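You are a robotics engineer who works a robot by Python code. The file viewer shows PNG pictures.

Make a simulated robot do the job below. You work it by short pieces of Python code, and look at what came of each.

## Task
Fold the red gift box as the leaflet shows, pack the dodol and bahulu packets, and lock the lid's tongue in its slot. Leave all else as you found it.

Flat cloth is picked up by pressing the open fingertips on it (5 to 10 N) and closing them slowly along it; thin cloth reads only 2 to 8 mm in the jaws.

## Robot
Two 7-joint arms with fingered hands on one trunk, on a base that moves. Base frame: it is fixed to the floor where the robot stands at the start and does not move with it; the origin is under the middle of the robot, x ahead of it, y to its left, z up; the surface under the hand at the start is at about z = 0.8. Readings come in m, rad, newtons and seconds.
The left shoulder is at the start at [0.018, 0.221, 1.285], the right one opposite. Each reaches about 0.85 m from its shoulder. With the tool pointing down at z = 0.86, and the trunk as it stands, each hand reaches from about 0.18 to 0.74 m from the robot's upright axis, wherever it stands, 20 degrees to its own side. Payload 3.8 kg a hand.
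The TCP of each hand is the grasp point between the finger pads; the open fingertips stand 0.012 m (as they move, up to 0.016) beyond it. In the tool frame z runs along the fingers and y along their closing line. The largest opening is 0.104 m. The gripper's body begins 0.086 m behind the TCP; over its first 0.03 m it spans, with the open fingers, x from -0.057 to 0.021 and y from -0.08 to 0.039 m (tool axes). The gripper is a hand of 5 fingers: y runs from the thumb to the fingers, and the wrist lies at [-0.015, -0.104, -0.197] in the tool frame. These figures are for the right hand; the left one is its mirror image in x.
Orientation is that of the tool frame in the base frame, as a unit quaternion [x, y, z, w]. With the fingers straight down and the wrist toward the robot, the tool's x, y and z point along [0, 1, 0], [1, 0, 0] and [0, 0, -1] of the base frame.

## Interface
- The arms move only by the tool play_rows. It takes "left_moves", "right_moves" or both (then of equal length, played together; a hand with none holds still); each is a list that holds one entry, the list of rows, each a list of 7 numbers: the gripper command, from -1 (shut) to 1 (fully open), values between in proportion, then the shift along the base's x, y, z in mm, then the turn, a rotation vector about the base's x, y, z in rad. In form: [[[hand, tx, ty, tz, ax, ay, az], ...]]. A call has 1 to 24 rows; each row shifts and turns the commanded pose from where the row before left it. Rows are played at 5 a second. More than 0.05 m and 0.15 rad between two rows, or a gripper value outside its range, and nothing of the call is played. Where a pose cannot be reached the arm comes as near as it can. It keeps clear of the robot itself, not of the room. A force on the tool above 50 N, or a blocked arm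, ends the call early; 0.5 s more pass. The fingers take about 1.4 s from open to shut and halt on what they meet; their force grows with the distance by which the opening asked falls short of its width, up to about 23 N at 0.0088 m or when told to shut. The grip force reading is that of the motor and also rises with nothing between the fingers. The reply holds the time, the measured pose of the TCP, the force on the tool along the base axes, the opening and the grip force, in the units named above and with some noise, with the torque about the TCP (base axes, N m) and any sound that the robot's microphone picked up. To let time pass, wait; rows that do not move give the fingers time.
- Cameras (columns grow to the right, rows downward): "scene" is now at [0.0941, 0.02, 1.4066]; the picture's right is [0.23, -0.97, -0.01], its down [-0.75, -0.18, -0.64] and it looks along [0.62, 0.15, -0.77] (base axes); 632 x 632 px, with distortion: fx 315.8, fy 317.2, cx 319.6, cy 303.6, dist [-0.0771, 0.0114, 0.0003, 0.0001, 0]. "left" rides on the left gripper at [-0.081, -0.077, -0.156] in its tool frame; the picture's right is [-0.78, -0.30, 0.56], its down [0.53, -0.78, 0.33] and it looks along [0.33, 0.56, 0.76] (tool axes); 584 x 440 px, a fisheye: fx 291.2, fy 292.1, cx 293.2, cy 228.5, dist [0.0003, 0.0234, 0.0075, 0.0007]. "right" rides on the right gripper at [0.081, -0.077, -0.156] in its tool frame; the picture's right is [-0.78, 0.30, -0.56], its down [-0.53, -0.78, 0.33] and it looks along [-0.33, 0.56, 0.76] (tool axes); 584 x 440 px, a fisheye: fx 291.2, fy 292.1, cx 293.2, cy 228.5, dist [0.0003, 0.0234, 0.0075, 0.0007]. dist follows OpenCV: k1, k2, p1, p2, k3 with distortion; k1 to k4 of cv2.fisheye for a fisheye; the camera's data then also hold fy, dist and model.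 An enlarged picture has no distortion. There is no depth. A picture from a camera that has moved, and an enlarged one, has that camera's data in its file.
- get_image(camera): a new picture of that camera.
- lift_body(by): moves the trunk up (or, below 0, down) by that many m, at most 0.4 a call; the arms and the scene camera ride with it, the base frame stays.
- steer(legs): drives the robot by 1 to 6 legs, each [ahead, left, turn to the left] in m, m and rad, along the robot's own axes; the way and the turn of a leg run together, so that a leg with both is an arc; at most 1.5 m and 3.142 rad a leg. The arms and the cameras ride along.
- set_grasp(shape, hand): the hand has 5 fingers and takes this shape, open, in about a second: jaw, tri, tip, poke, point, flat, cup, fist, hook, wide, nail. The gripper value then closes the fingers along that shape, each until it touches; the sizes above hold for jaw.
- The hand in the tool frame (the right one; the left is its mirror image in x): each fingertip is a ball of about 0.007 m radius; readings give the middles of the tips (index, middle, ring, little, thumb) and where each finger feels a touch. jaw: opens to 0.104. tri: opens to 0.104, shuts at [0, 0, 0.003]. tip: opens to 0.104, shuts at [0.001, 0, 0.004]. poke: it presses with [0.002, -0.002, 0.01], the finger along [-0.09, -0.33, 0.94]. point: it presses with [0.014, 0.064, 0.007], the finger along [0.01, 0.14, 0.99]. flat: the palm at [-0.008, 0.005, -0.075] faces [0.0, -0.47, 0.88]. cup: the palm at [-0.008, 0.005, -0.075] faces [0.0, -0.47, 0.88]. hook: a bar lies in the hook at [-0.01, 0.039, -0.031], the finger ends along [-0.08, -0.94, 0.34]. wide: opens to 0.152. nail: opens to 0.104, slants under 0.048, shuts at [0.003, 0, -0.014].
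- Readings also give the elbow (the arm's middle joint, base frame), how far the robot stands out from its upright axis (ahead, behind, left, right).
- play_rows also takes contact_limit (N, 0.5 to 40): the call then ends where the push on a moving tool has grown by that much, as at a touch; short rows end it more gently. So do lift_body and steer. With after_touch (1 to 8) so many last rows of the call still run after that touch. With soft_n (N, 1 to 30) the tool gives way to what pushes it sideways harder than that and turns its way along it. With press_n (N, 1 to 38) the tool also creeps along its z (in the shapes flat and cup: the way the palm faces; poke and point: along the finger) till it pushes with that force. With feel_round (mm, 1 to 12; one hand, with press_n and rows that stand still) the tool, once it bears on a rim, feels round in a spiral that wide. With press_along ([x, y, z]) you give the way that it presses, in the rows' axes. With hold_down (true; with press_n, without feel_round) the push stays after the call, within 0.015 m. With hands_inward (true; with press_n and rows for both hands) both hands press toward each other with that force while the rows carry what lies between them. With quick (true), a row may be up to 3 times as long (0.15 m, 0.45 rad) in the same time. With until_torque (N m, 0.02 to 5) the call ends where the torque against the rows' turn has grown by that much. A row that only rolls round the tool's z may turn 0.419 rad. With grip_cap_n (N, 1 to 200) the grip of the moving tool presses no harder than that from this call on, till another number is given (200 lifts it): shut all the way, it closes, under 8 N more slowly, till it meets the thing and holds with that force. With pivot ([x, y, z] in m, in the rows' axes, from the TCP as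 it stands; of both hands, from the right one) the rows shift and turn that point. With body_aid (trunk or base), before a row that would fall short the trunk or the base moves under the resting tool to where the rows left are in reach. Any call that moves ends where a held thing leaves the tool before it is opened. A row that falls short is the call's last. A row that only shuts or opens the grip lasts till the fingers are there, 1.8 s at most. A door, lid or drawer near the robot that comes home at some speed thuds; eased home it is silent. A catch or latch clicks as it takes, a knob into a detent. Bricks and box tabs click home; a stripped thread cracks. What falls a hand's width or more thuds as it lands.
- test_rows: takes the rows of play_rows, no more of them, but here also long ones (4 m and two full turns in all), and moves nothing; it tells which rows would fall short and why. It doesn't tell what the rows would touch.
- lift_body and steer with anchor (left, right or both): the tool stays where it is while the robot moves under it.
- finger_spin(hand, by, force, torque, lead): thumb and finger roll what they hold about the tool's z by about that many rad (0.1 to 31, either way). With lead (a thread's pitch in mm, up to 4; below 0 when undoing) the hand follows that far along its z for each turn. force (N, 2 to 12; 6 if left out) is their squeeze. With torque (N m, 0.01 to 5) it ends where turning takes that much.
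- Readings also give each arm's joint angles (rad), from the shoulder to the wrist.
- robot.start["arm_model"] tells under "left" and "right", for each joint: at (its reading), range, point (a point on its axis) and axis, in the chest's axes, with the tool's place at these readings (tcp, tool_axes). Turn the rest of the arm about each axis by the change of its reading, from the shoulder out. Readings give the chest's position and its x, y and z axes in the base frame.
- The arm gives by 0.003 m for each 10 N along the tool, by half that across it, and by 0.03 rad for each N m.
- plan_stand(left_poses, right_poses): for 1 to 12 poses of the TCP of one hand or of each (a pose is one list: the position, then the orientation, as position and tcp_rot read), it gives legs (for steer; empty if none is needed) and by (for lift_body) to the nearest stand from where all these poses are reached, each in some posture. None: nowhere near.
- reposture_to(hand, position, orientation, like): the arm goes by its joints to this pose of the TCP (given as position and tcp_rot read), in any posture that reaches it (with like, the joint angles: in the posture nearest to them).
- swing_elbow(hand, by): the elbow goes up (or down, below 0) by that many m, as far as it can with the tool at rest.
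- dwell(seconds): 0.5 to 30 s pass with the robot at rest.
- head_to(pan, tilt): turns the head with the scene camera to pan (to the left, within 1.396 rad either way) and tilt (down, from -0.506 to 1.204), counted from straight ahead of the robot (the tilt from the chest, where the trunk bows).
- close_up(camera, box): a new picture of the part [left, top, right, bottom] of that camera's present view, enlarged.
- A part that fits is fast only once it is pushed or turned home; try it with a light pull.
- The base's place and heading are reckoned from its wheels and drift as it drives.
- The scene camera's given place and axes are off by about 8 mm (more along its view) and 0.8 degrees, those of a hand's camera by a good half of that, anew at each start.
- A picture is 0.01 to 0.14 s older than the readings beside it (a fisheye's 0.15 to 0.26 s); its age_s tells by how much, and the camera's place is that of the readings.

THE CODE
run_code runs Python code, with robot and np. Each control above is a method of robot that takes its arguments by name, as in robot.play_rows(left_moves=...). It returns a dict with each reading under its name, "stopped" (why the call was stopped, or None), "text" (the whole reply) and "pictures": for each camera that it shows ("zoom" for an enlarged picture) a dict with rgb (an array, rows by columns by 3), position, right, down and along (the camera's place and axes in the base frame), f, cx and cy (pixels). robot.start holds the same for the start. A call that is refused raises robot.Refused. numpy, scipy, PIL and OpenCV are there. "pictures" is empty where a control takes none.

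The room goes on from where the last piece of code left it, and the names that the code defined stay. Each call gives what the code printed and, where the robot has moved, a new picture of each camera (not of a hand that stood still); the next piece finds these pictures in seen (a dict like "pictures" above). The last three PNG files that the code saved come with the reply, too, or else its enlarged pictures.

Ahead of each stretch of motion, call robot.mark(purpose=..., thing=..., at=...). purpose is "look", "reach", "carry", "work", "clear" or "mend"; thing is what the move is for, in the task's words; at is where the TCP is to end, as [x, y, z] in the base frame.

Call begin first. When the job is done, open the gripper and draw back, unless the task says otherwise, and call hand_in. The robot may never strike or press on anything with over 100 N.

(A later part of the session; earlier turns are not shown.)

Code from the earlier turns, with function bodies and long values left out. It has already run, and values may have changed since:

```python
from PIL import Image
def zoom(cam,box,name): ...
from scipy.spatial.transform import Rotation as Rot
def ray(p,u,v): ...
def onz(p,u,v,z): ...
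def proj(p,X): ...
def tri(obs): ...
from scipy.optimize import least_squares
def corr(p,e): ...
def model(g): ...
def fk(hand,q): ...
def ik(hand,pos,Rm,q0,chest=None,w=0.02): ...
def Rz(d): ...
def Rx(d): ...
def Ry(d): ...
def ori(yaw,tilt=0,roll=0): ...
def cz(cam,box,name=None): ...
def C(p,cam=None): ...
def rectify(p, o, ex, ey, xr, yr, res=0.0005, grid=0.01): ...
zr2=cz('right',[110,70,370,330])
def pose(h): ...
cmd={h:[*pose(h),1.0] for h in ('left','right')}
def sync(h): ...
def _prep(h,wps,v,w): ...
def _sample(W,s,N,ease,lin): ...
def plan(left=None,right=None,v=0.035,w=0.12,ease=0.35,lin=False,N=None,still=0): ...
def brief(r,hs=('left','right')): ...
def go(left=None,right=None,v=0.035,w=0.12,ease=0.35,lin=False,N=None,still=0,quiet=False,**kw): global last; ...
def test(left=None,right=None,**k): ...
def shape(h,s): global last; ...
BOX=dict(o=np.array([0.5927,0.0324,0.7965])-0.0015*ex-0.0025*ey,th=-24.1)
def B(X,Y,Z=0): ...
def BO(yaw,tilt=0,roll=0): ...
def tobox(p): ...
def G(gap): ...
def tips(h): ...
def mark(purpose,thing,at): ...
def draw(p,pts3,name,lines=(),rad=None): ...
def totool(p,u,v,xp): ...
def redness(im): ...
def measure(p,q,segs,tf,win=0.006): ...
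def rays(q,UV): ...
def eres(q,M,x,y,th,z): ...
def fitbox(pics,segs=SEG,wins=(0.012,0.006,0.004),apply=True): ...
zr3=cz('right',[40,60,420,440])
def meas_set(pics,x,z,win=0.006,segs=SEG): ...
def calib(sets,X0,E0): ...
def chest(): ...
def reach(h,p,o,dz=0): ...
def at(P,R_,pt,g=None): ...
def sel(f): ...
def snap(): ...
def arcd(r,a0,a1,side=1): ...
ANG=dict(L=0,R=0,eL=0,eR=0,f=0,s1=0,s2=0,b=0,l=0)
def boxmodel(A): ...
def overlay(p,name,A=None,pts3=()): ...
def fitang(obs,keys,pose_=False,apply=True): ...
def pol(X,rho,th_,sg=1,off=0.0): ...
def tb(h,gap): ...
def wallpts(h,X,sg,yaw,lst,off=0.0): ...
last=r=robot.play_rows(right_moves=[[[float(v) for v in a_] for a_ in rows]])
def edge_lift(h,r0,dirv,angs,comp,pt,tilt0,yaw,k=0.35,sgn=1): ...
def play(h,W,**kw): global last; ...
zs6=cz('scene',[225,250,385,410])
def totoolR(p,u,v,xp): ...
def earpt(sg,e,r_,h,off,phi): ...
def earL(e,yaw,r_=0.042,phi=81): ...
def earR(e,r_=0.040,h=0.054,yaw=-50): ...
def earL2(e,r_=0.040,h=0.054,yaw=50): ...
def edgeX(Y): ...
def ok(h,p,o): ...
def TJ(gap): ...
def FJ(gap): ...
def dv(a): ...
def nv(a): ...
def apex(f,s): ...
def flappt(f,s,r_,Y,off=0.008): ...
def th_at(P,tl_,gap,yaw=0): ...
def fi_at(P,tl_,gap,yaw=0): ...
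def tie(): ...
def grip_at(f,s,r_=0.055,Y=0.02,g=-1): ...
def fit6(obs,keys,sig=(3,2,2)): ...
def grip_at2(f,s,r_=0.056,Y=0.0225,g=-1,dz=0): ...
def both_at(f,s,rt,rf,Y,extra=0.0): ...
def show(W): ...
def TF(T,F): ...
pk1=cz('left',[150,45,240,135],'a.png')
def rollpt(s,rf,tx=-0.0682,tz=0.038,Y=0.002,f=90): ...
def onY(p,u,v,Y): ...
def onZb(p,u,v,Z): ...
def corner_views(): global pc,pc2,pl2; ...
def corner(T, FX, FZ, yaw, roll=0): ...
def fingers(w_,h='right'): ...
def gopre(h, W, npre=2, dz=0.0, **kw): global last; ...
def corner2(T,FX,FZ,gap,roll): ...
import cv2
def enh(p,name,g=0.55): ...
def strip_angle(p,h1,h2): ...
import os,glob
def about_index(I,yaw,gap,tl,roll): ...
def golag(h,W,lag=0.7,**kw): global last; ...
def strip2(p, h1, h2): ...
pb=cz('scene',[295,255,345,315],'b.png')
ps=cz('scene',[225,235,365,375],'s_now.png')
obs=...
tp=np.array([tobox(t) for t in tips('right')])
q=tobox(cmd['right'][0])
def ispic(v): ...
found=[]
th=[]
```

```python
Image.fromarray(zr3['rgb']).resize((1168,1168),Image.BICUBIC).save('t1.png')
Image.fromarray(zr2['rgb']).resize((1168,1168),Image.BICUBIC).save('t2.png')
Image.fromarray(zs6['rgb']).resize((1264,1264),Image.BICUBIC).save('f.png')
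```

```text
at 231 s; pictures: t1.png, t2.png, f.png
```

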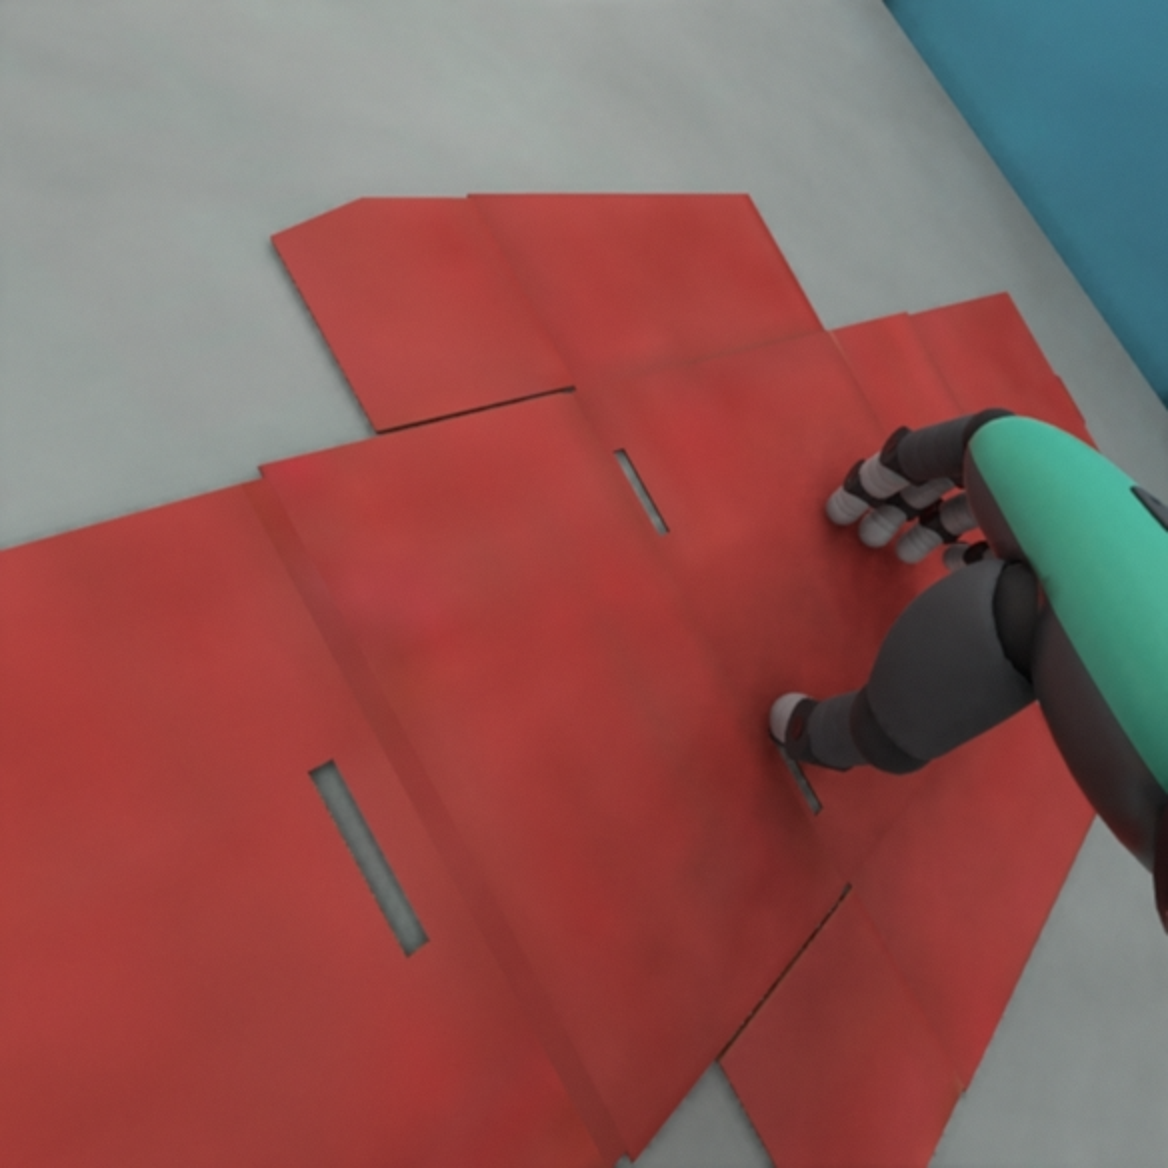

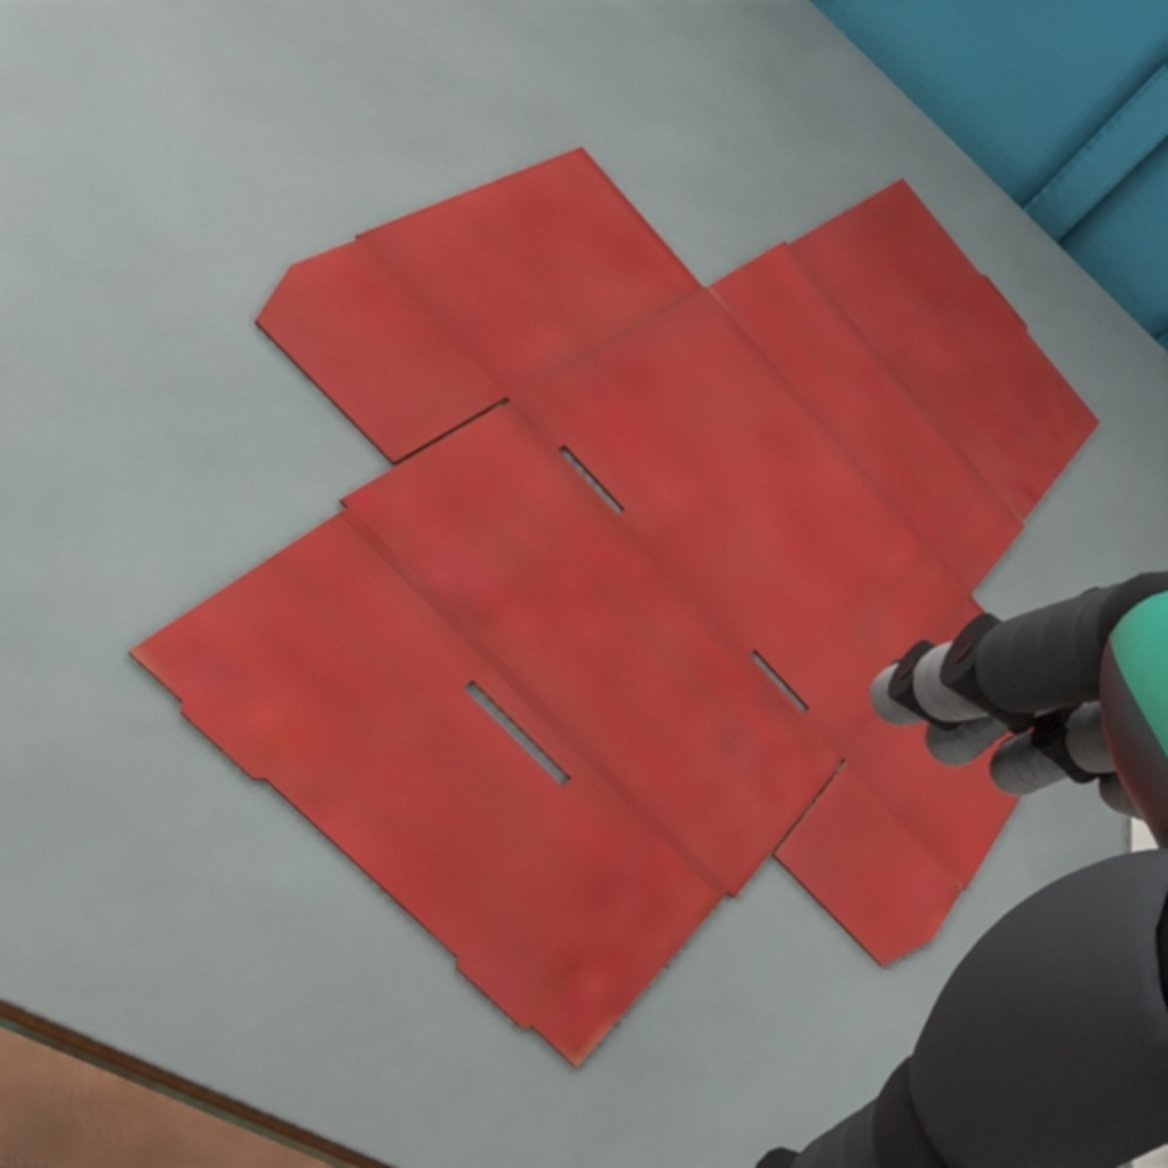

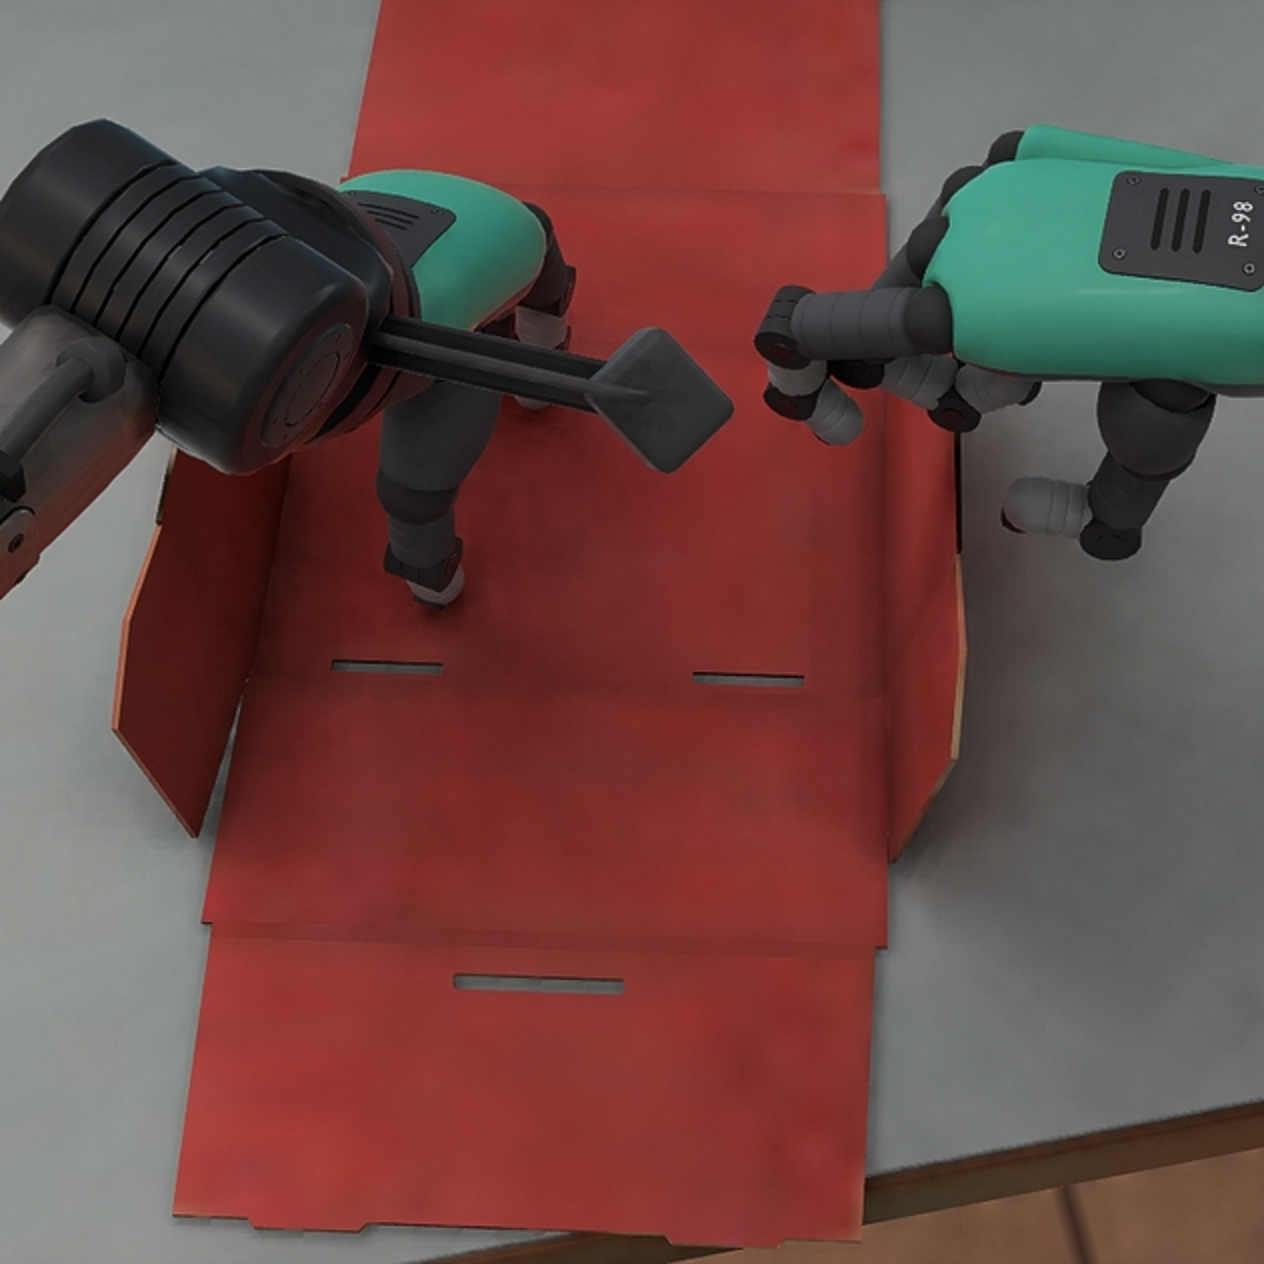

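```python
def meas(p,cam,pts,a,b,scale=2):
    q=C(dict(p),cam);P={k:onz(q,(u+0.5)/scale-0.5,(v+0.5)/scale-0.5,0.8023) for k,(u,v) in pts.items()}
    ey=P[a]-P[b];ey/=np.linalg.norm(ey);ex=np.cross(ey,[0,0,1]);o=(P[a]+P[b])/2
    for k in P: print(k,(np.array([(P[k]-o)@ex,(P[k]-o)@ey])*1000).round(1),end=' | ')
    print()
meas(zr3,'right',dict(ftL=(259,466),ftR=(634,1159),cutL=(575,388),cutR=(851,884),s1=(613,451),s2=(624,449),s3=(663,534),s4=(671,530),s5=(817,815),s6=(823,809),h2=(243,484),h2b=(500,969),h1b=(519,957),
   t1=(308,771),t2=(331,760),t3=(409,957),t4=(429,939),wallF=(467,194),wallB=(748,194),earT=(470,198),e2=(362,198),e1=(272,237),e0=(377,430),bb=(826,330),bt=(906,313),lid=(1008,293)),'ftL','ftR')
meas(zr2,'right',dict(ftL=(340,501),ftR=(735,895),cutL=(508,400),cutR=(845,760),s1=(559,449),s2=(565,445),s3=(620,513),s4=(625,509),s5=(752,654),s6=(755,650),s7=(805,712),s8=(809,707),
   inL=(129,652),inR=(578,1064),tabL=(181,712),tabL2=(254,777),tabR=(457,968),tabR2=(521,1026),wallF=(356,236),wallB=(582,148),bb=(707,287),bt=(785,241),lidL=(903,179),lidR=(1099,421),tg=(986,276),tg2=(1026,325)),'ftL','ftR')
```

```text
ftL [ 0.  91.3] | ftR [  0.  -91.3] | cutL [77.9 91.7] | cutR [ 77.7 -92. ] | s1 [78.8 67.6] | s2 [82.5 67. ] | s3 [79.9 35.8] | s4 [83.1 35.8] | s5 [ 79. -68.] | s6 [ 81.9 -68.2] | h2 [-3.9 87.9] | h2b [ -4.7 -37.6] | h1b [ -0.9 -38.4] | t1 [-16.5  22.3] | t2 [-12.6  22. ] | t3 [-16.3 -22.7] | t4 [-12.4 -22.3] | wallF [ 78. 166.] | wallB [201.1 165.7] | earT [ 78.3 164.5] | e2 [ 48.8 164.7] | e1 [ 24.3 152.7] | e0 [24.1 93.3] | bb [201.2  90.5] | bt [266.6  89. ] | lid [387.5  85.1] | 
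ftL [ 0.  91.6] | ftR [  0.  -91.6] | cutL [78.3 91.8] | cutR [ 77.5 -93. ] | s1 [80.  67.3] | s2 [83.4 67.3] | s3 [80.2 35.6] | s4 [83.3 35.6] | s5 [ 80.  -37.1] | s6 [ 82.4 -36.9] | s7 [ 79.4 -68.1] | s8 [ 82.6 -68. ] | inL [-78.7  85.9] | inR [-78.5 -85.4] | tabL [-81.1  65.1] | tabL2 [-80.7  39.4] | tabR [-81.7 -38.8] | tabR2 [-81.6 -64.5] | wallF [ 79.2 166.5] | wallB [202.4 165.5] | bb [204.   89.7] | bt [269.5  89.3] | lidL [389.2  85.1] | lidR [388.3 -88.5] | tg [392.5  16.1] | tg2 [392.7 -19.3] |
at 231 s; pictures: none, as the robot has not moved
```

```python
r=go(right=[(cmd['right'][0]+[0,0,-0.002],cmd['right'][1],-1)],N=4,ease=0,grip_cap_n=16,still=4)
print(np.round([tobox(t) for t in tips('right')],4),last.get('right_touch'),np.round(tobox(tips('left')[4]),4))
pl2=cz('left',[295,305,365,375],'l2.png')
```

```text
t 232.4 stopped None
  right pos [0.461  0.1266 0.8288] box [-0.061  -0.0171  0.0278] F [-1.5, 0.2, 4.2] T [-0.04, 0.02, 0.06] gap 0.0049 gf 16.2 err mm [-0.5  0.   0.8]
   | left_mean force: [-0.59, -1.4, 9.38]
   | left_still pressing with: 10
   | left_touch: [-, -, -, -, [0.0045, -0.0181, 0.0114]]
   | right_mean force: [-1.54, 0.55, 3.67]
   | right_touch: [[0.006, 0.0037, 0.003], [-0.0101, 0.0032, 0.0029], [-0.0278, 0.004, -0.0001], [-0.0415, 0.003, -0.0122], [0.0001, -0.0022, 0.0021]]
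   | right joints allow a turn about the tool's z of: [1.047, -3.665]
[[-0.0522 -0.0106  0.0247]
 [-0.0523 -0.0278  0.0237]
 [-0.0522 -0.0441  0.028 ]
 [-0.0517 -0.0591  0.0401]
 [-0.0679 -0.017   0.0253]] [[0.006, 0.0037, 0.003], [-0.0101, 0.0032, 0.0029], [-0.0278, 0.004, -0.0001], [-0.0415, 0.003, -0.0122], [0.0001, -0.0022, 0.0021]] [-0.0601  0.0713  0.0871]
at 232 s; pictures: scene, l2.png
```

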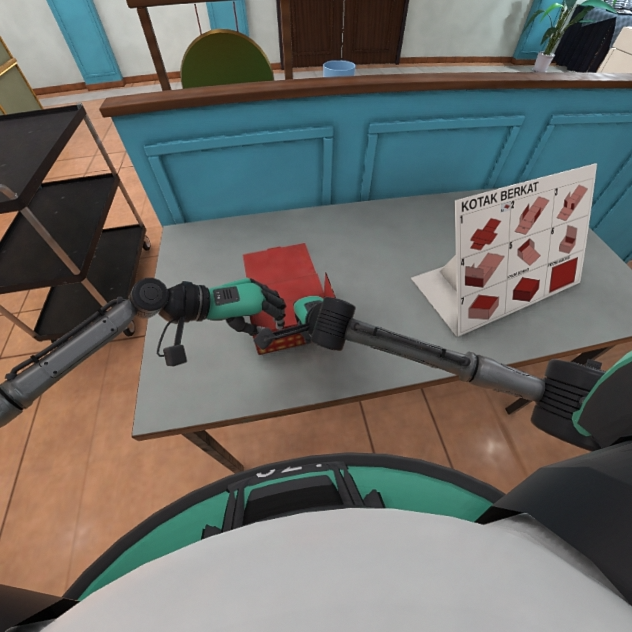

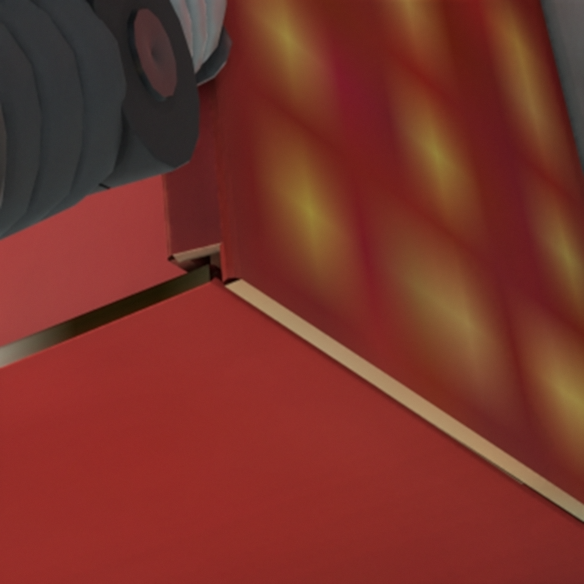

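```python
r=go(right=[(cmd['right'][0]+[0,0,0.001],cmd['right'][1],G(0.008))],N=1,ease=0,still=1)
print(np.round([tobox(t) for t in tips('right')],4),last.get('right_touch'))
pa1=cz('left',[295,305,365,375],'l3.png')
sync('left')
r=go(left=[(cmd['left'][0],cmd['left'][1],None)],N=1,still=6,press_n=20,press_along=[0,0,-1],hold_down=True)
print(np.round(tobox(tips('left')[4]),4),last.get('right_touch'))
pl2=cz('left',[295,305,365,375],'l2.png')
```

```text
t 233.3 stopped None
  right pos [0.4612 0.1267 0.8273] box [-0.0609 -0.017   0.0263] F [0.8, 0.9, 1.6] T [0.03, 0.0, 0.0] gap 0.0074 gf 0.0 err mm [-0.3  0.1 -1.7]
   | left_still pressing with: 10
   | left_touch: [-, -, -, -, [0.004, -0.019, 0.0115]]
   | right_touch: [[0.0071, 0.004, 0.0032], -, -, -, [0.0012, -0.003, 0.0036]]
   | right joints allow a turn about the tool's z of: [1.047, -3.665]
   | heard: click, click
[[-0.0506 -0.0118  0.0218]
 [-0.0508 -0.0274  0.0222]
 [-0.0501 -0.0441  0.0264]
 [-0.0502 -0.0588  0.0386]
 [-0.0706 -0.016   0.0225]] [[0.0071, 0.004, 0.0032], None, None, None, [0.0012, -0.003, 0.0036]]
t 235.3 stopped None
  left pos [0.4671 0.2007 0.8963] box [-0.0596  0.0573  0.0953] F [-2.0, 1.5, 20.9] T [0.31, -0.03, 0.03] gap 0.0215 gf 0.1 err mm [0. 0. 0.]
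   | left_mean force: [-1.45, 2.24, 18.36]
   | left_still pressing with: 20
   | left_touch: [-, -, -, -, [0.0045, -0.0176, 0.0106]]
   | right_mean force: [0.69, -0.03, -0.19]
   | right_touch: [[0.0066, 0.0054, 0.004], [-0.01, 0.0043, 0.0039], -, -, [0.0012, -0.0019, 0.002]]
   | left joints allow a turn about the tool's z of: [2.618, -0.349]
[-0.0609  0.0716  0.0876] [[0.0066, 0.0054, 0.004], [-0.01, 0.0043, 0.0039], None, None, [0.0012, -0.0019, 0.002]]
at 235 s; pictures: scene, right, l3.png, l2.png
```

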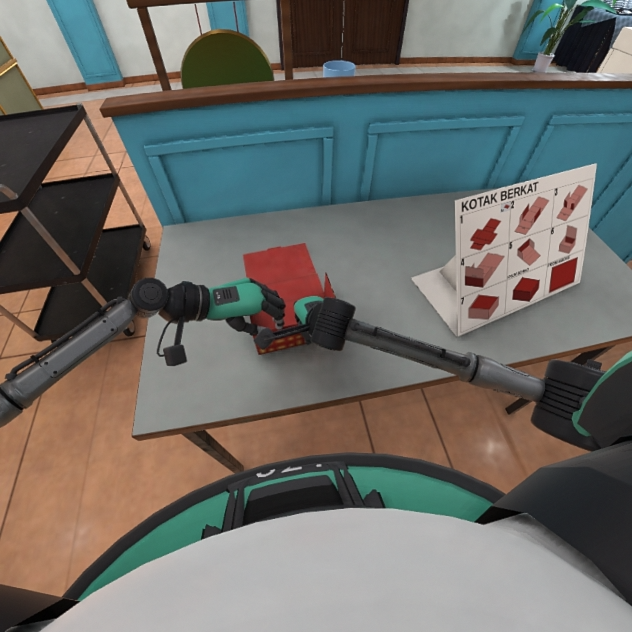

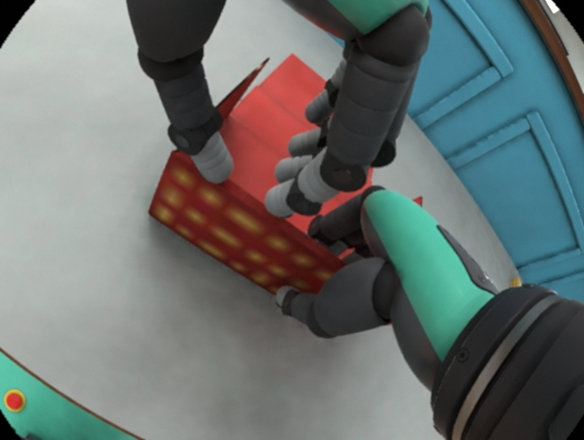

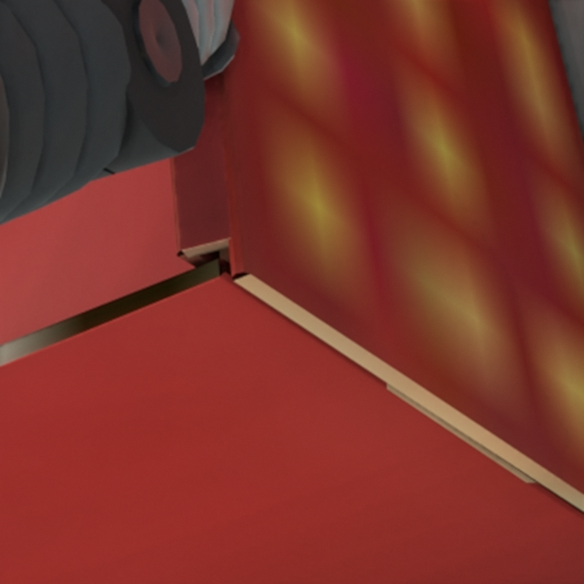

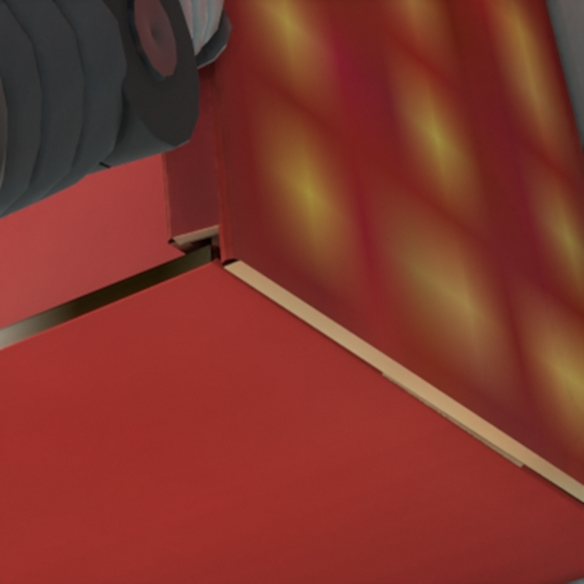

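```python
plf=cz('scene',[450,160,605,340],'leaf.png')
pk2=cz('left',[205,115,275,185],'pk2.png')
Image.fromarray(pk1['rgb']).save('pk1.png')
print(pk1['position'],pk2['position'])
```

```text
[0.4772 0.1037 1.0554] [0.3862 0.3303 1.0117]
at 235 s; pictures: leaf.png, pk2.png, pk1.png
```

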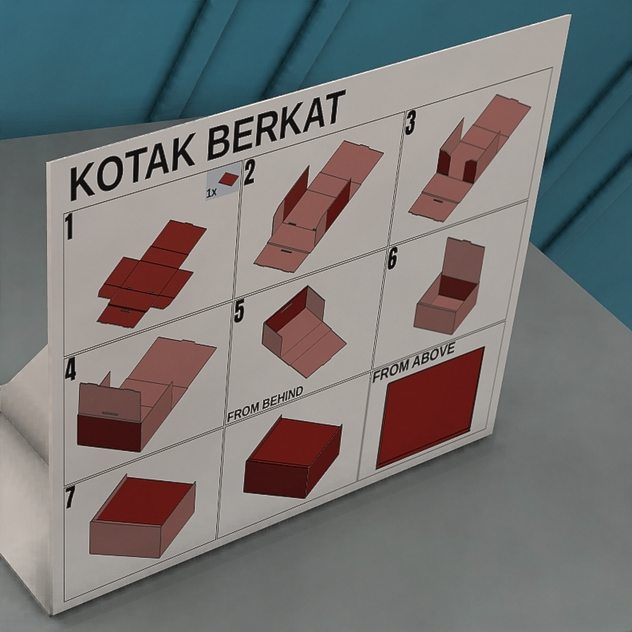

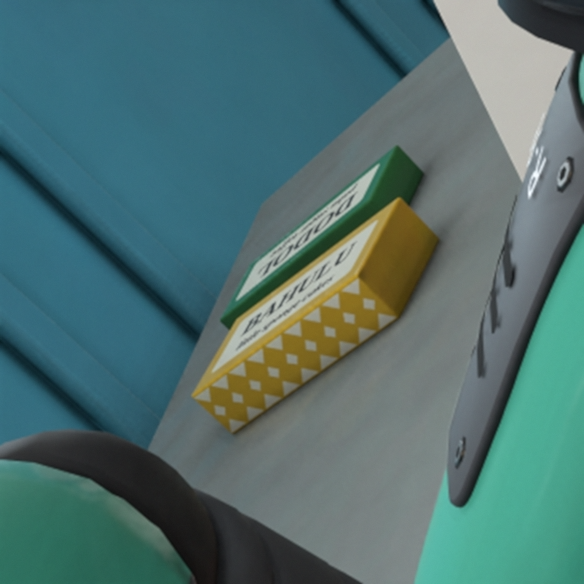

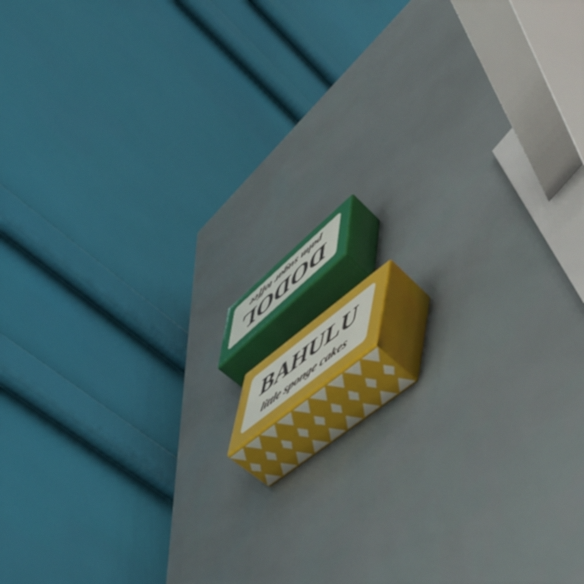

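```python
def cub(x):
    cx,cy,a,L,W,H=x;R_=Rz(a)
    return {(i,j,k):np.array([cx,cy,0.801])+R_@np.array([i*L/2,j*W/2,k*H]) for i in (-1,1) for j in (-1,1) for k in (0,1)}
def fitcub(obs,x0,prior=None):
    def f(x):
        P=cub(x);out=[]
        for p,d in obs:
            q=C(p)
            for k,uv in d.items():
                oo,dd=ray(q,*uv);v=P[k]-oo;out+=list((v-dd*(v@dd))*1000)
        if prior: out+=[(x[i]-m)/s for i,m,s in prior]
        return np.array(out)
    s=least_squares(f,x0,x_scale=[.01,.01,5,.01,.01,.01]);print(s.x.round(4),'rms',np.sqrt(np.mean(s.fun**2)).round(2));return s.x
# i=-1 near end (toward leaflet), j=+1 left side (toward camera)
oB=[(pk1,{(-1,-1,1):(391,260),(-1,1,1):(378,347),(1,1,1):(228,458),(1,-1,1):(246,376),(-1,-1,0):(431,298),(-1,1,0):(416,381),(1,1,0):(270,486)}),
    (pk2,{(-1,-1,1):(399,197),(-1,1,1):(357,275),(1,1,1):(191,397),(1,-1,1):(233,322),(-1,-1,0):(439,240),(-1,1,0):(398,316),(1,1,0):(234,434)})]
oD=[(pk1,{(-1,-1,1):(353,195),(-1,1,1):(346,255),(1,1,1):(219,367),(1,-1,1):(228,309),(-1,-1,0):(381,222)}),
    (pk2,{(-1,-1,1):(397,146),(-1,1,1):(369,198),(1,1,1):(220,321),(1,-1,1):(249,270),(-1,-1,0):(424,175)})]
for o in (oB[:1],oB[1:],oB): xB=fitcub(o,[0.7,-0.45,0,0.1,0.06,0.04])
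for o in (oD[:1],oD[1:],oD): xD=fitcub(o,[0.7,-0.55,0,0.1,0.06,0.03])
print('stand corner',onz(C(pk1),493,151,0.803),'table corner',onz(C(pk1),197,233,0.801),onz(C(pk2),262,203,0.801))
```

```text
[  0.6887  -0.5416 -21.1577   0.1084   0.0551   0.0224] rms 0.3
[  0.6879  -0.5388 -20.6098   0.1084   0.0539   0.023 ] rms 0.34
[  0.6885  -0.5408 -20.8961   0.1085   0.0545   0.0226] rms 0.4
[  0.6984  -0.648  -16.5504   0.1031   0.0479   0.0174] rms 0.2
[  0.6971  -0.643  -15.1592   0.1033   0.047    0.0172] rms 0.38
[  0.6988  -0.6488 -16.393    0.1042   0.0469   0.0166] rms 0.55
stand corner [ 0.5688 -0.6035  0.803 ] table corner [ 0.7803 -0.8835  0.801 ] [ 0.7766 -0.877   0.801 ]
at 235 s; pictures: none, as the robot has not moved
```

```python
sync('left');sync('right');cmd['left'][0]=cmd['left'][0]+np.array([0,0,-0.009])
ql=tobox(cmd['left'][0]);qr=tobox(cmd['right'][0]);print(ql,qr)
WL=[(B(ql[0],ql[1]+0.008,0.118),BO(-90,-20),G(0.02)),(B(-0.03,0.15,0.125),BO(-84,-12),G(0.04)),(B(0.035,0.235,0.07),BO(-72,-2),G(0.07)),(B(0.045,0.245,0.045),BO(-70,0),G(0.08))]
WR=[(B(-0.0605,qr[1],0.030),BO(0,0),G(0.018)),(B(-0.0605,-0.005,0.054),BO(0,0),G(0.018))]
test(left=WL,right=WR,v=0.025)
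for a in [(B(0.07,0.17,-0.003),BO(-70,0)),(B(0.07,0.16,0.05),BO(-85,12)),(B(0.035,0.10,0.06),BO(-92,27))]: reach('left',*a)
```

```text
[-0.0596  0.0573  0.0863] [-0.0614 -0.0169  0.0266]
every row is in reach
left fingertips at the last pose, as now bent (base frame): [[0.582, 0.364, 0.839], [0.598, 0.369, 0.839], [0.614, 0.372, 0.841], [0.628, 0.376, 0.854], [0.578, 0.397, 0.841]]
right fingertips at the last pose, as now bent (base frame): [[0.473, 0.145, 0.852], [0.473, 0.128, 0.852], [0.472, 0.111, 0.856], [0.471, 0.097, 0.868], [0.454, 0.141, 0.854]]
left [0.604 0.305 0.798] [ 0.81  0.55 -1.09  1.05  1.54 -0.83 -0.99] 0.0 0.0 elbow [0.32 0.56 1.11] wrist [0.59 0.41 1.  ]
left [0.603 0.295 0.851] [ 1.    0.48 -1.19  1.05  1.45 -1.12 -1.  ] 0.0 0.0 elbow [0.35 0.53 1.14] wrist [0.62 0.36 1.07]
left [0.564 0.237 0.861] [ 1.09  0.3  -1.35  1.09  1.24 -1.28 -0.77] 0.0 0.0 elbow [0.36 0.48 1.15] wrist [0.58 0.24 1.08]
at 235 s; pictures: scene
```

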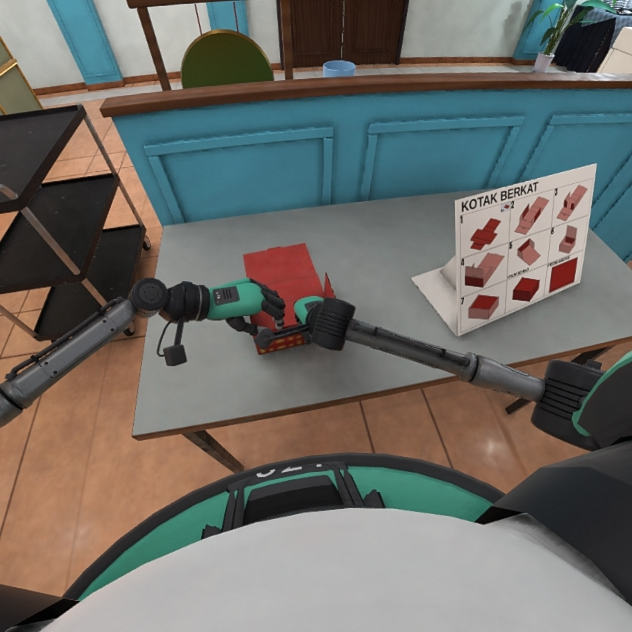

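```python
mark('reach','back wall of the red gift box',WL[-1][0])
r=go(left=WL,right=WR,v=0.025,ease=0.5)
r=shape('left','flat');brief(r,['left'])
print('flat tips tool',last['left_fingertips']);print(np.round([tobox(t) for t in tips('left')],4))
print(np.round([tobox(t) for t in tips('right')],4))
ps=cz('scene',[215,235,355,375],'s_now.png')
pc=cz('right',[110,80,330,300],'c.png')
```

```text
t 238.2 stopped None
  left pos [0.5827 0.382  0.8437] box [0.0444 0.2454 0.0427] F [-1.0, -0.5, -0.1] T [0.0, 0.01, -0.02] gap 0.0813 gf 0.1 err mm [-0.6  0.5 -2.3]
  right pos [0.4632 0.1381 0.8553] box [-0.0596 -0.0055  0.0543] F [0.2, 0.9, 0.5] T [0.01, -0.01, -0.03] gap 0.0174 gf 0.1 err mm [ 0.9 -0.5  0.3]
   | left joints allow a turn about the tool's z of: [1.222, -3.665]
   | right joints allow a turn about the tool's z of: [1.396, -3.84]
t 239.1 stopped None
  left pos [0.5828 0.3822 0.8439] box [0.0445 0.2457 0.0429] F [-1.1, 0.2, 0.3] T [0.01, 0.02, 0.02] gap 0.096 gf 0.0 err mm [-0.5  0.7 -2.1]
flat tips tool [[-0.0105, 0.0927, -0.0202], [0.0109, 0.1026, -0.0162], [0.032, 0.0912, -0.0182], [0.0527, 0.0693, -0.0298], [-0.0458, 0.0525, -0.0453]]
[[0.0666 0.155  0.0631]
 [0.0901 0.153  0.0588]
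 [0.106  0.171  0.0606]
 [0.1181 0.1987 0.072 ]
 [0.02   0.1808 0.0887]]
[[-0.0431  0.0002  0.0498]
 [-0.0448 -0.0159  0.0509]
 [-0.0429 -0.0324  0.0546]
 [-0.0401 -0.0489  0.0656]
 [-0.077  -0.0059  0.0523]]
at 239 s; pictures: scene, right, left, s_now.png, c.png
```

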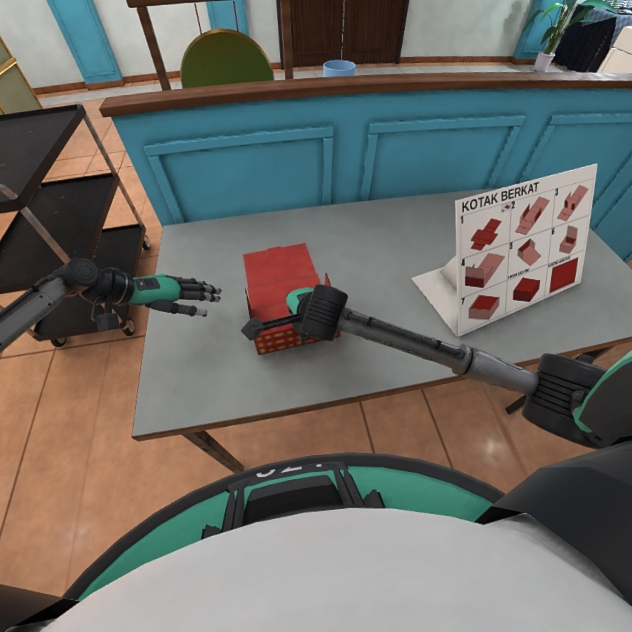

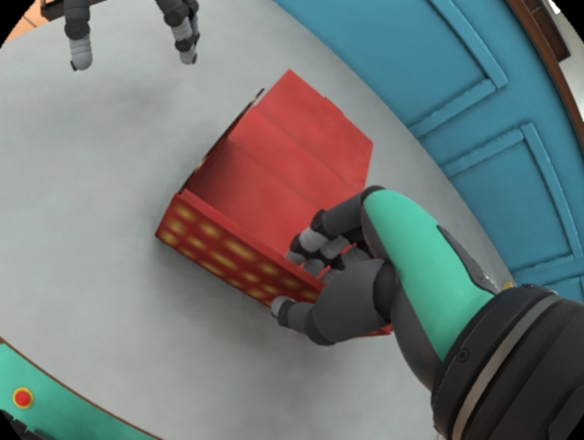

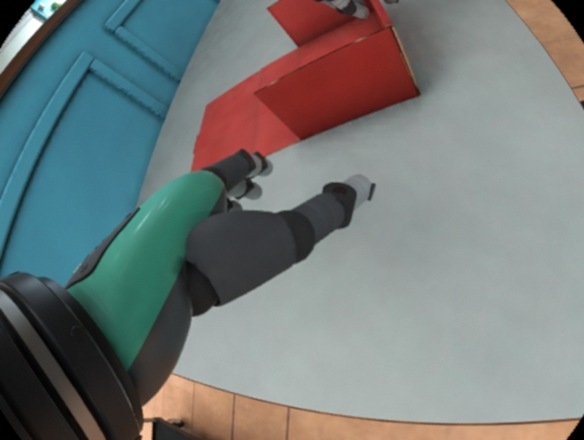

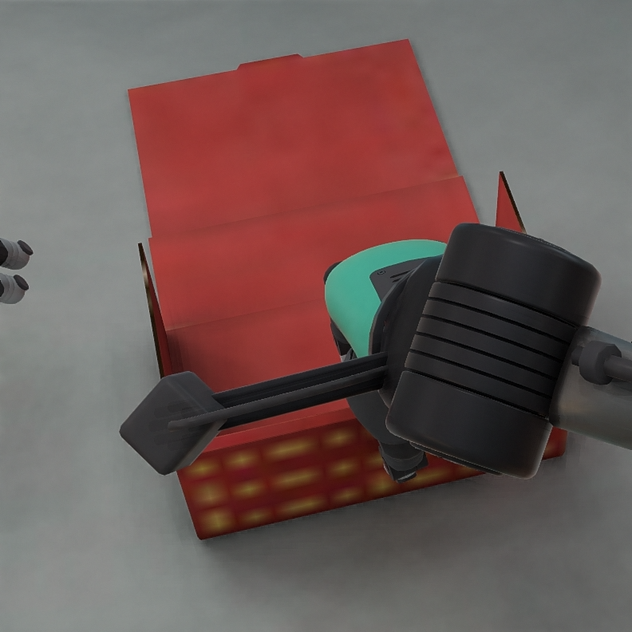

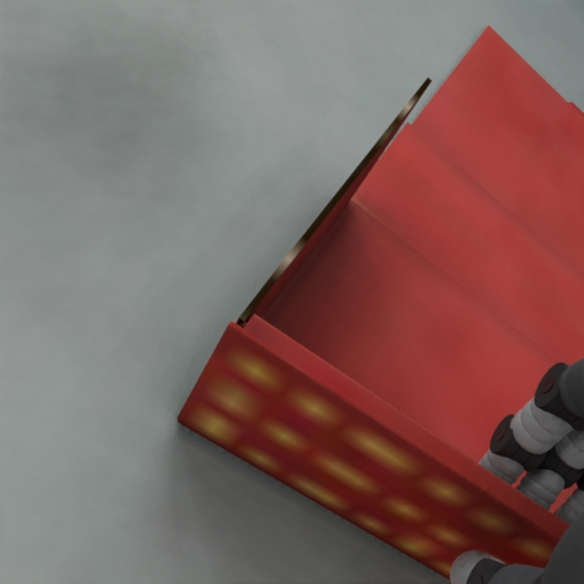

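```python
ANG.update(s1=80,s2=100,f=90,L=90,R=89)
obs=[(ps,{'bfL':(200,540),'bfR':(565,455),'lidL':(128,89),'lidR':(408,39),'btR':(462,176),'tbR':(501,172),'tbL':(140,244),'btL':(149,238)}),(pc,{'bfL':(179,420),'ftL':(231,321),'tbL':(429,79),'lidL':(489,25),'btL':(407,123)})]
fitang(obs,['f','R','L'],pose_=True,apply=True)
def tipped(p,R_,phi,piv=(-0.0625,0,0)):
    # rotate a world pose about the box's front bottom edge, back rising by phi
    ax=Rz(BOX['th'])@np.array([0,1.,0]);Q=Rot.from_rotvec(-np.radians(phi)*ax).as_matrix();c=B(*piv)
    return c+Q@(p-c),Q@R_
sync('right');q=tobox(cmd['right'][0]);print(q)
p0=B(-0.0603,q[1],0.054);R0=BO(0,0)
mark('work','red gift box',tipped(p0,R0,25)[0])
r=go(right=[(p0,R0,-1)],N=1,ease=0,still=2,grip_cap_n=200)
W=[(*tipped(p0,R0,a),-1) for a in (8,16,25)]
r=go(right=W,N=8,ease=0.6,press_n=5,hold_down=True)
print(np.round([tobox(t) for t in tips('right')],4))
ps=cz('scene',[215,225,355,365],'s_now.png')
pl=cz('left',[170,0,430,200],'l_now.png')
```

```text
{'f': np.float64(87.5), 'R': np.float64(88.9), 'L': np.float64(90.5)} [ 0.5218  0.1384 -4.6683] res mm [1.1 1.6 1.6 1.5 1.6 1.1 0.9 1.7 2.3 1.6 1.  0.9 1.1]
[-0.0585 -0.0052  0.0541]
t 240.3 stopped None
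  right pos [0.4614 0.139  0.8558] box [-0.0603 -0.0043  0.0548] F [0.0, -0.1, 0.2] T [-0.03, 0.02, 0.01] gap 0.0033 gf 23.6 err mm [0.1 0.9 0.8]
   | left_mean force: [-0.16, 0.15, 0.15]
   | right_mean force: [0.25, 0.05, 0.22]
   | right_touch: [[0.0067, 0.0054, 0.0033], [-0.0097, 0.0041, 0.0032], [-0.027, 0.0012, 0.0008], -, [0.0005, -0.0033, 0.0025]]
   | right joints allow a turn about the tool's z of: [1.396, -3.84]
t 242.4 stopped None
  right pos [0.4395 0.1417 0.8491] box [-0.0823 -0.0034  0.0481] F [0.5, 0.7, 2.8] T [-0.06, -0.05, 0.05] gap 0.0023 gf 23.3 err mm [0. 0. 0.]
   | right_still pressing with: 5
   | right_touch: [[0.0017, 0.0043, 0.0037], [-0.0084, 0.0028, 0.0029], [-0.0273, -0.0001, 0.0007], -, [-0.0019, -0.0036, 0.0017]]
   | right joints allow a turn about the tool's z of: [1.571, -1.745]
[[-0.0733 -0.0021  0.0479]
 [-0.0743 -0.0138  0.0474]
 [-0.0781 -0.0302  0.0502]
 [-0.0839 -0.0451  0.0618]
 [-0.0888 -0.0058  0.043 ]]
at 242 s; pictures: scene, right, left, s_now.png, l_now.png
```

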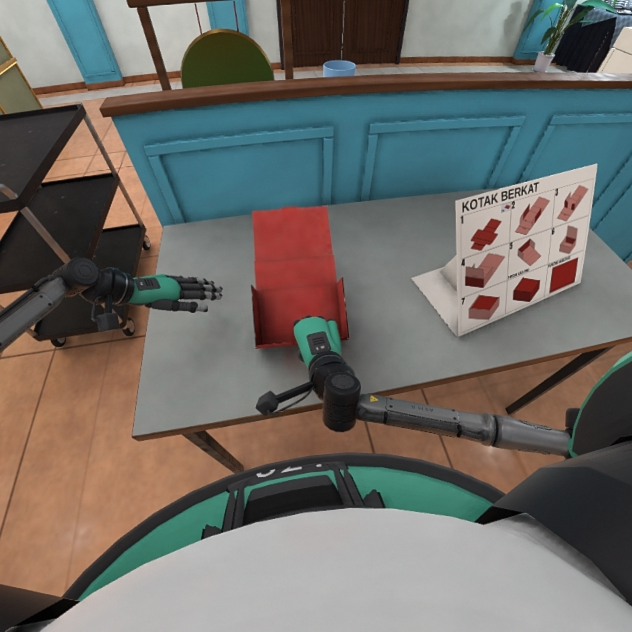

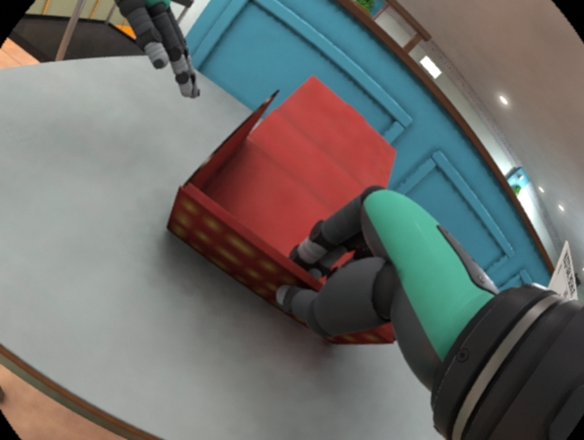

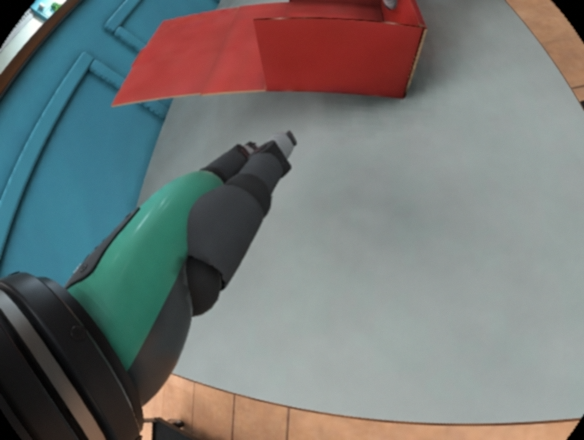

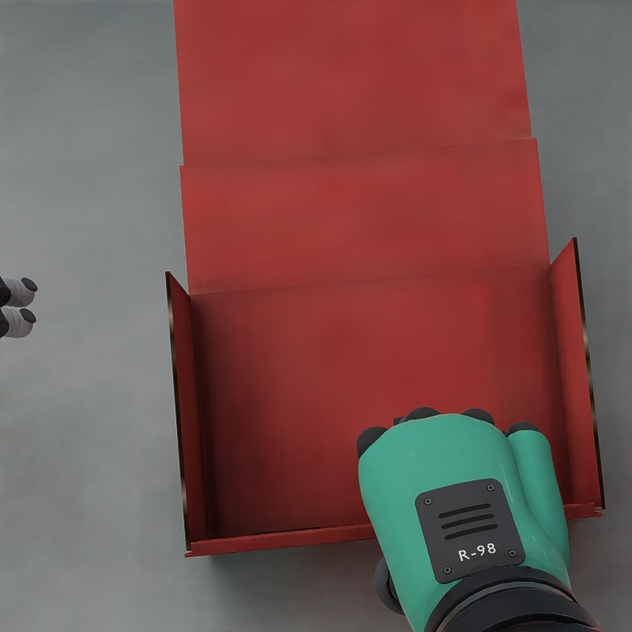

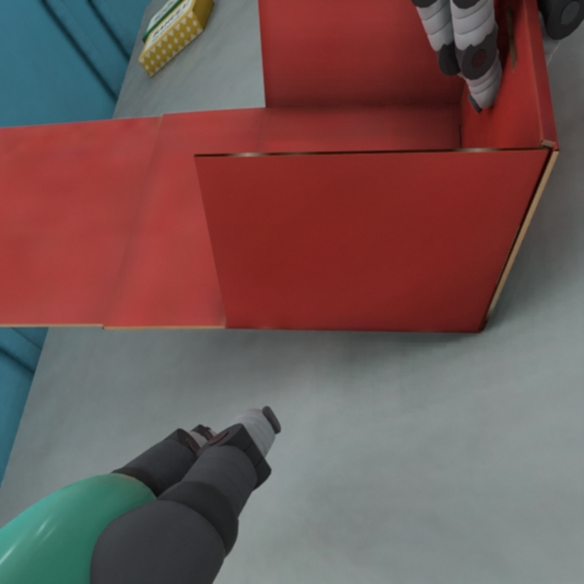

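```python
print('flat tips tool',last['left_fingertips']);FT=np.array(last['left_fingertips'])
def tipP(P,phi):
    Q=Rot.from_rotvec([0,-np.radians(phi),0]).as_matrix();c=np.array([-0.0625,0,0]);return c+Q@(P-c)
def fit_tipped(obs,keys,phi0):
    x0=[ANG[k] for k in keys]+[phi0,BOX['o'][0],BOX['o'][1],BOX['th']]
    def f(x):
        A=dict(ANG);A.update(zip(keys,x));P=boxmodel(A);o=np.array([x[-3],x[-2],0.801]);out=[]
        for p,d in obs:
            q=C(p)
            for k,uv in d.items():
                oo,dd=ray(q,*uv);v=o+Rz(x[-1])@tipP(P[k],x[-4])-oo;out+=list((v-dd*(v@dd))*1000)
        return np.array(out)
    s=least_squares(f,x0,x_scale='jac');print(dict(zip(keys,s.x.round(1))),s.x[len(keys):],'res',np.linalg.norm(s.fun.reshape(-1,3),axis=1).round(1));return s.x
ANG.update(f=89,b=0,l=0)
obs=[(ps,{'ftL':(186,557),'ftR':(603,516),'tbL':(167,272),'tbR':(576,238),'bbL':(189,294),'bbR':(550,264),'btL':(180,166),'btR':(536,138)}),
     (pl,{'bfL':(482,331),'bbL':(226,328),'tbL':(194,155),'btL':(103,327),'ftL':(555,150)})]
x=fit_tipped(obs,['b'],25)
BOX['o'][:2]=x[-3:-1];BOX['th']=x[-1];PHI=x[-4]
print(np.round([tobox(t) for t in tips('left')],4));print(np.round([tobox(t) for t in tips('right')],4))
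```

```text
flat tips tool [[-0.0121, 0.0962, -0.0253], [0.0115, 0.1058, -0.0194], [0.0336, 0.0983, -0.0243], [0.0545, 0.0728, -0.0335], [-0.0399, 0.0557, -0.0471]]
{'b': np.float64(-4.0)} [ 29.8417   0.5248   0.1245 -12.9449] res [1.  1.7 1.2 1.8 3.6 2.5 3.  2.5 6.4 4.4 2.6 2.1 5.4]
[[ 0.0345  0.174   0.0679]
 [ 0.0597  0.1771  0.0617]
 [ 0.0753  0.1945  0.0663]
 [ 0.0811  0.2271  0.0753]
 [-0.0094  0.1957  0.0901]]
[[-0.0783  0.0002  0.0479]
 [-0.0776 -0.0115  0.0474]
 [-0.079  -0.0283  0.0502]
 [-0.0827 -0.0438  0.0618]
 [-0.0932 -0.0057  0.043 ]]
at 242 s; pictures: none, as the robot has not moved
```

```python
ps2=cz('scene',[225,195,385,355],'s_now.png')
pc=cz('right',[150,55,410,315],'c.png')
pl2=cz('left',[95,0,275,130],'l2.png')
```

```text
at 242 s; pictures: s_now.png, c.png, l2.png
```

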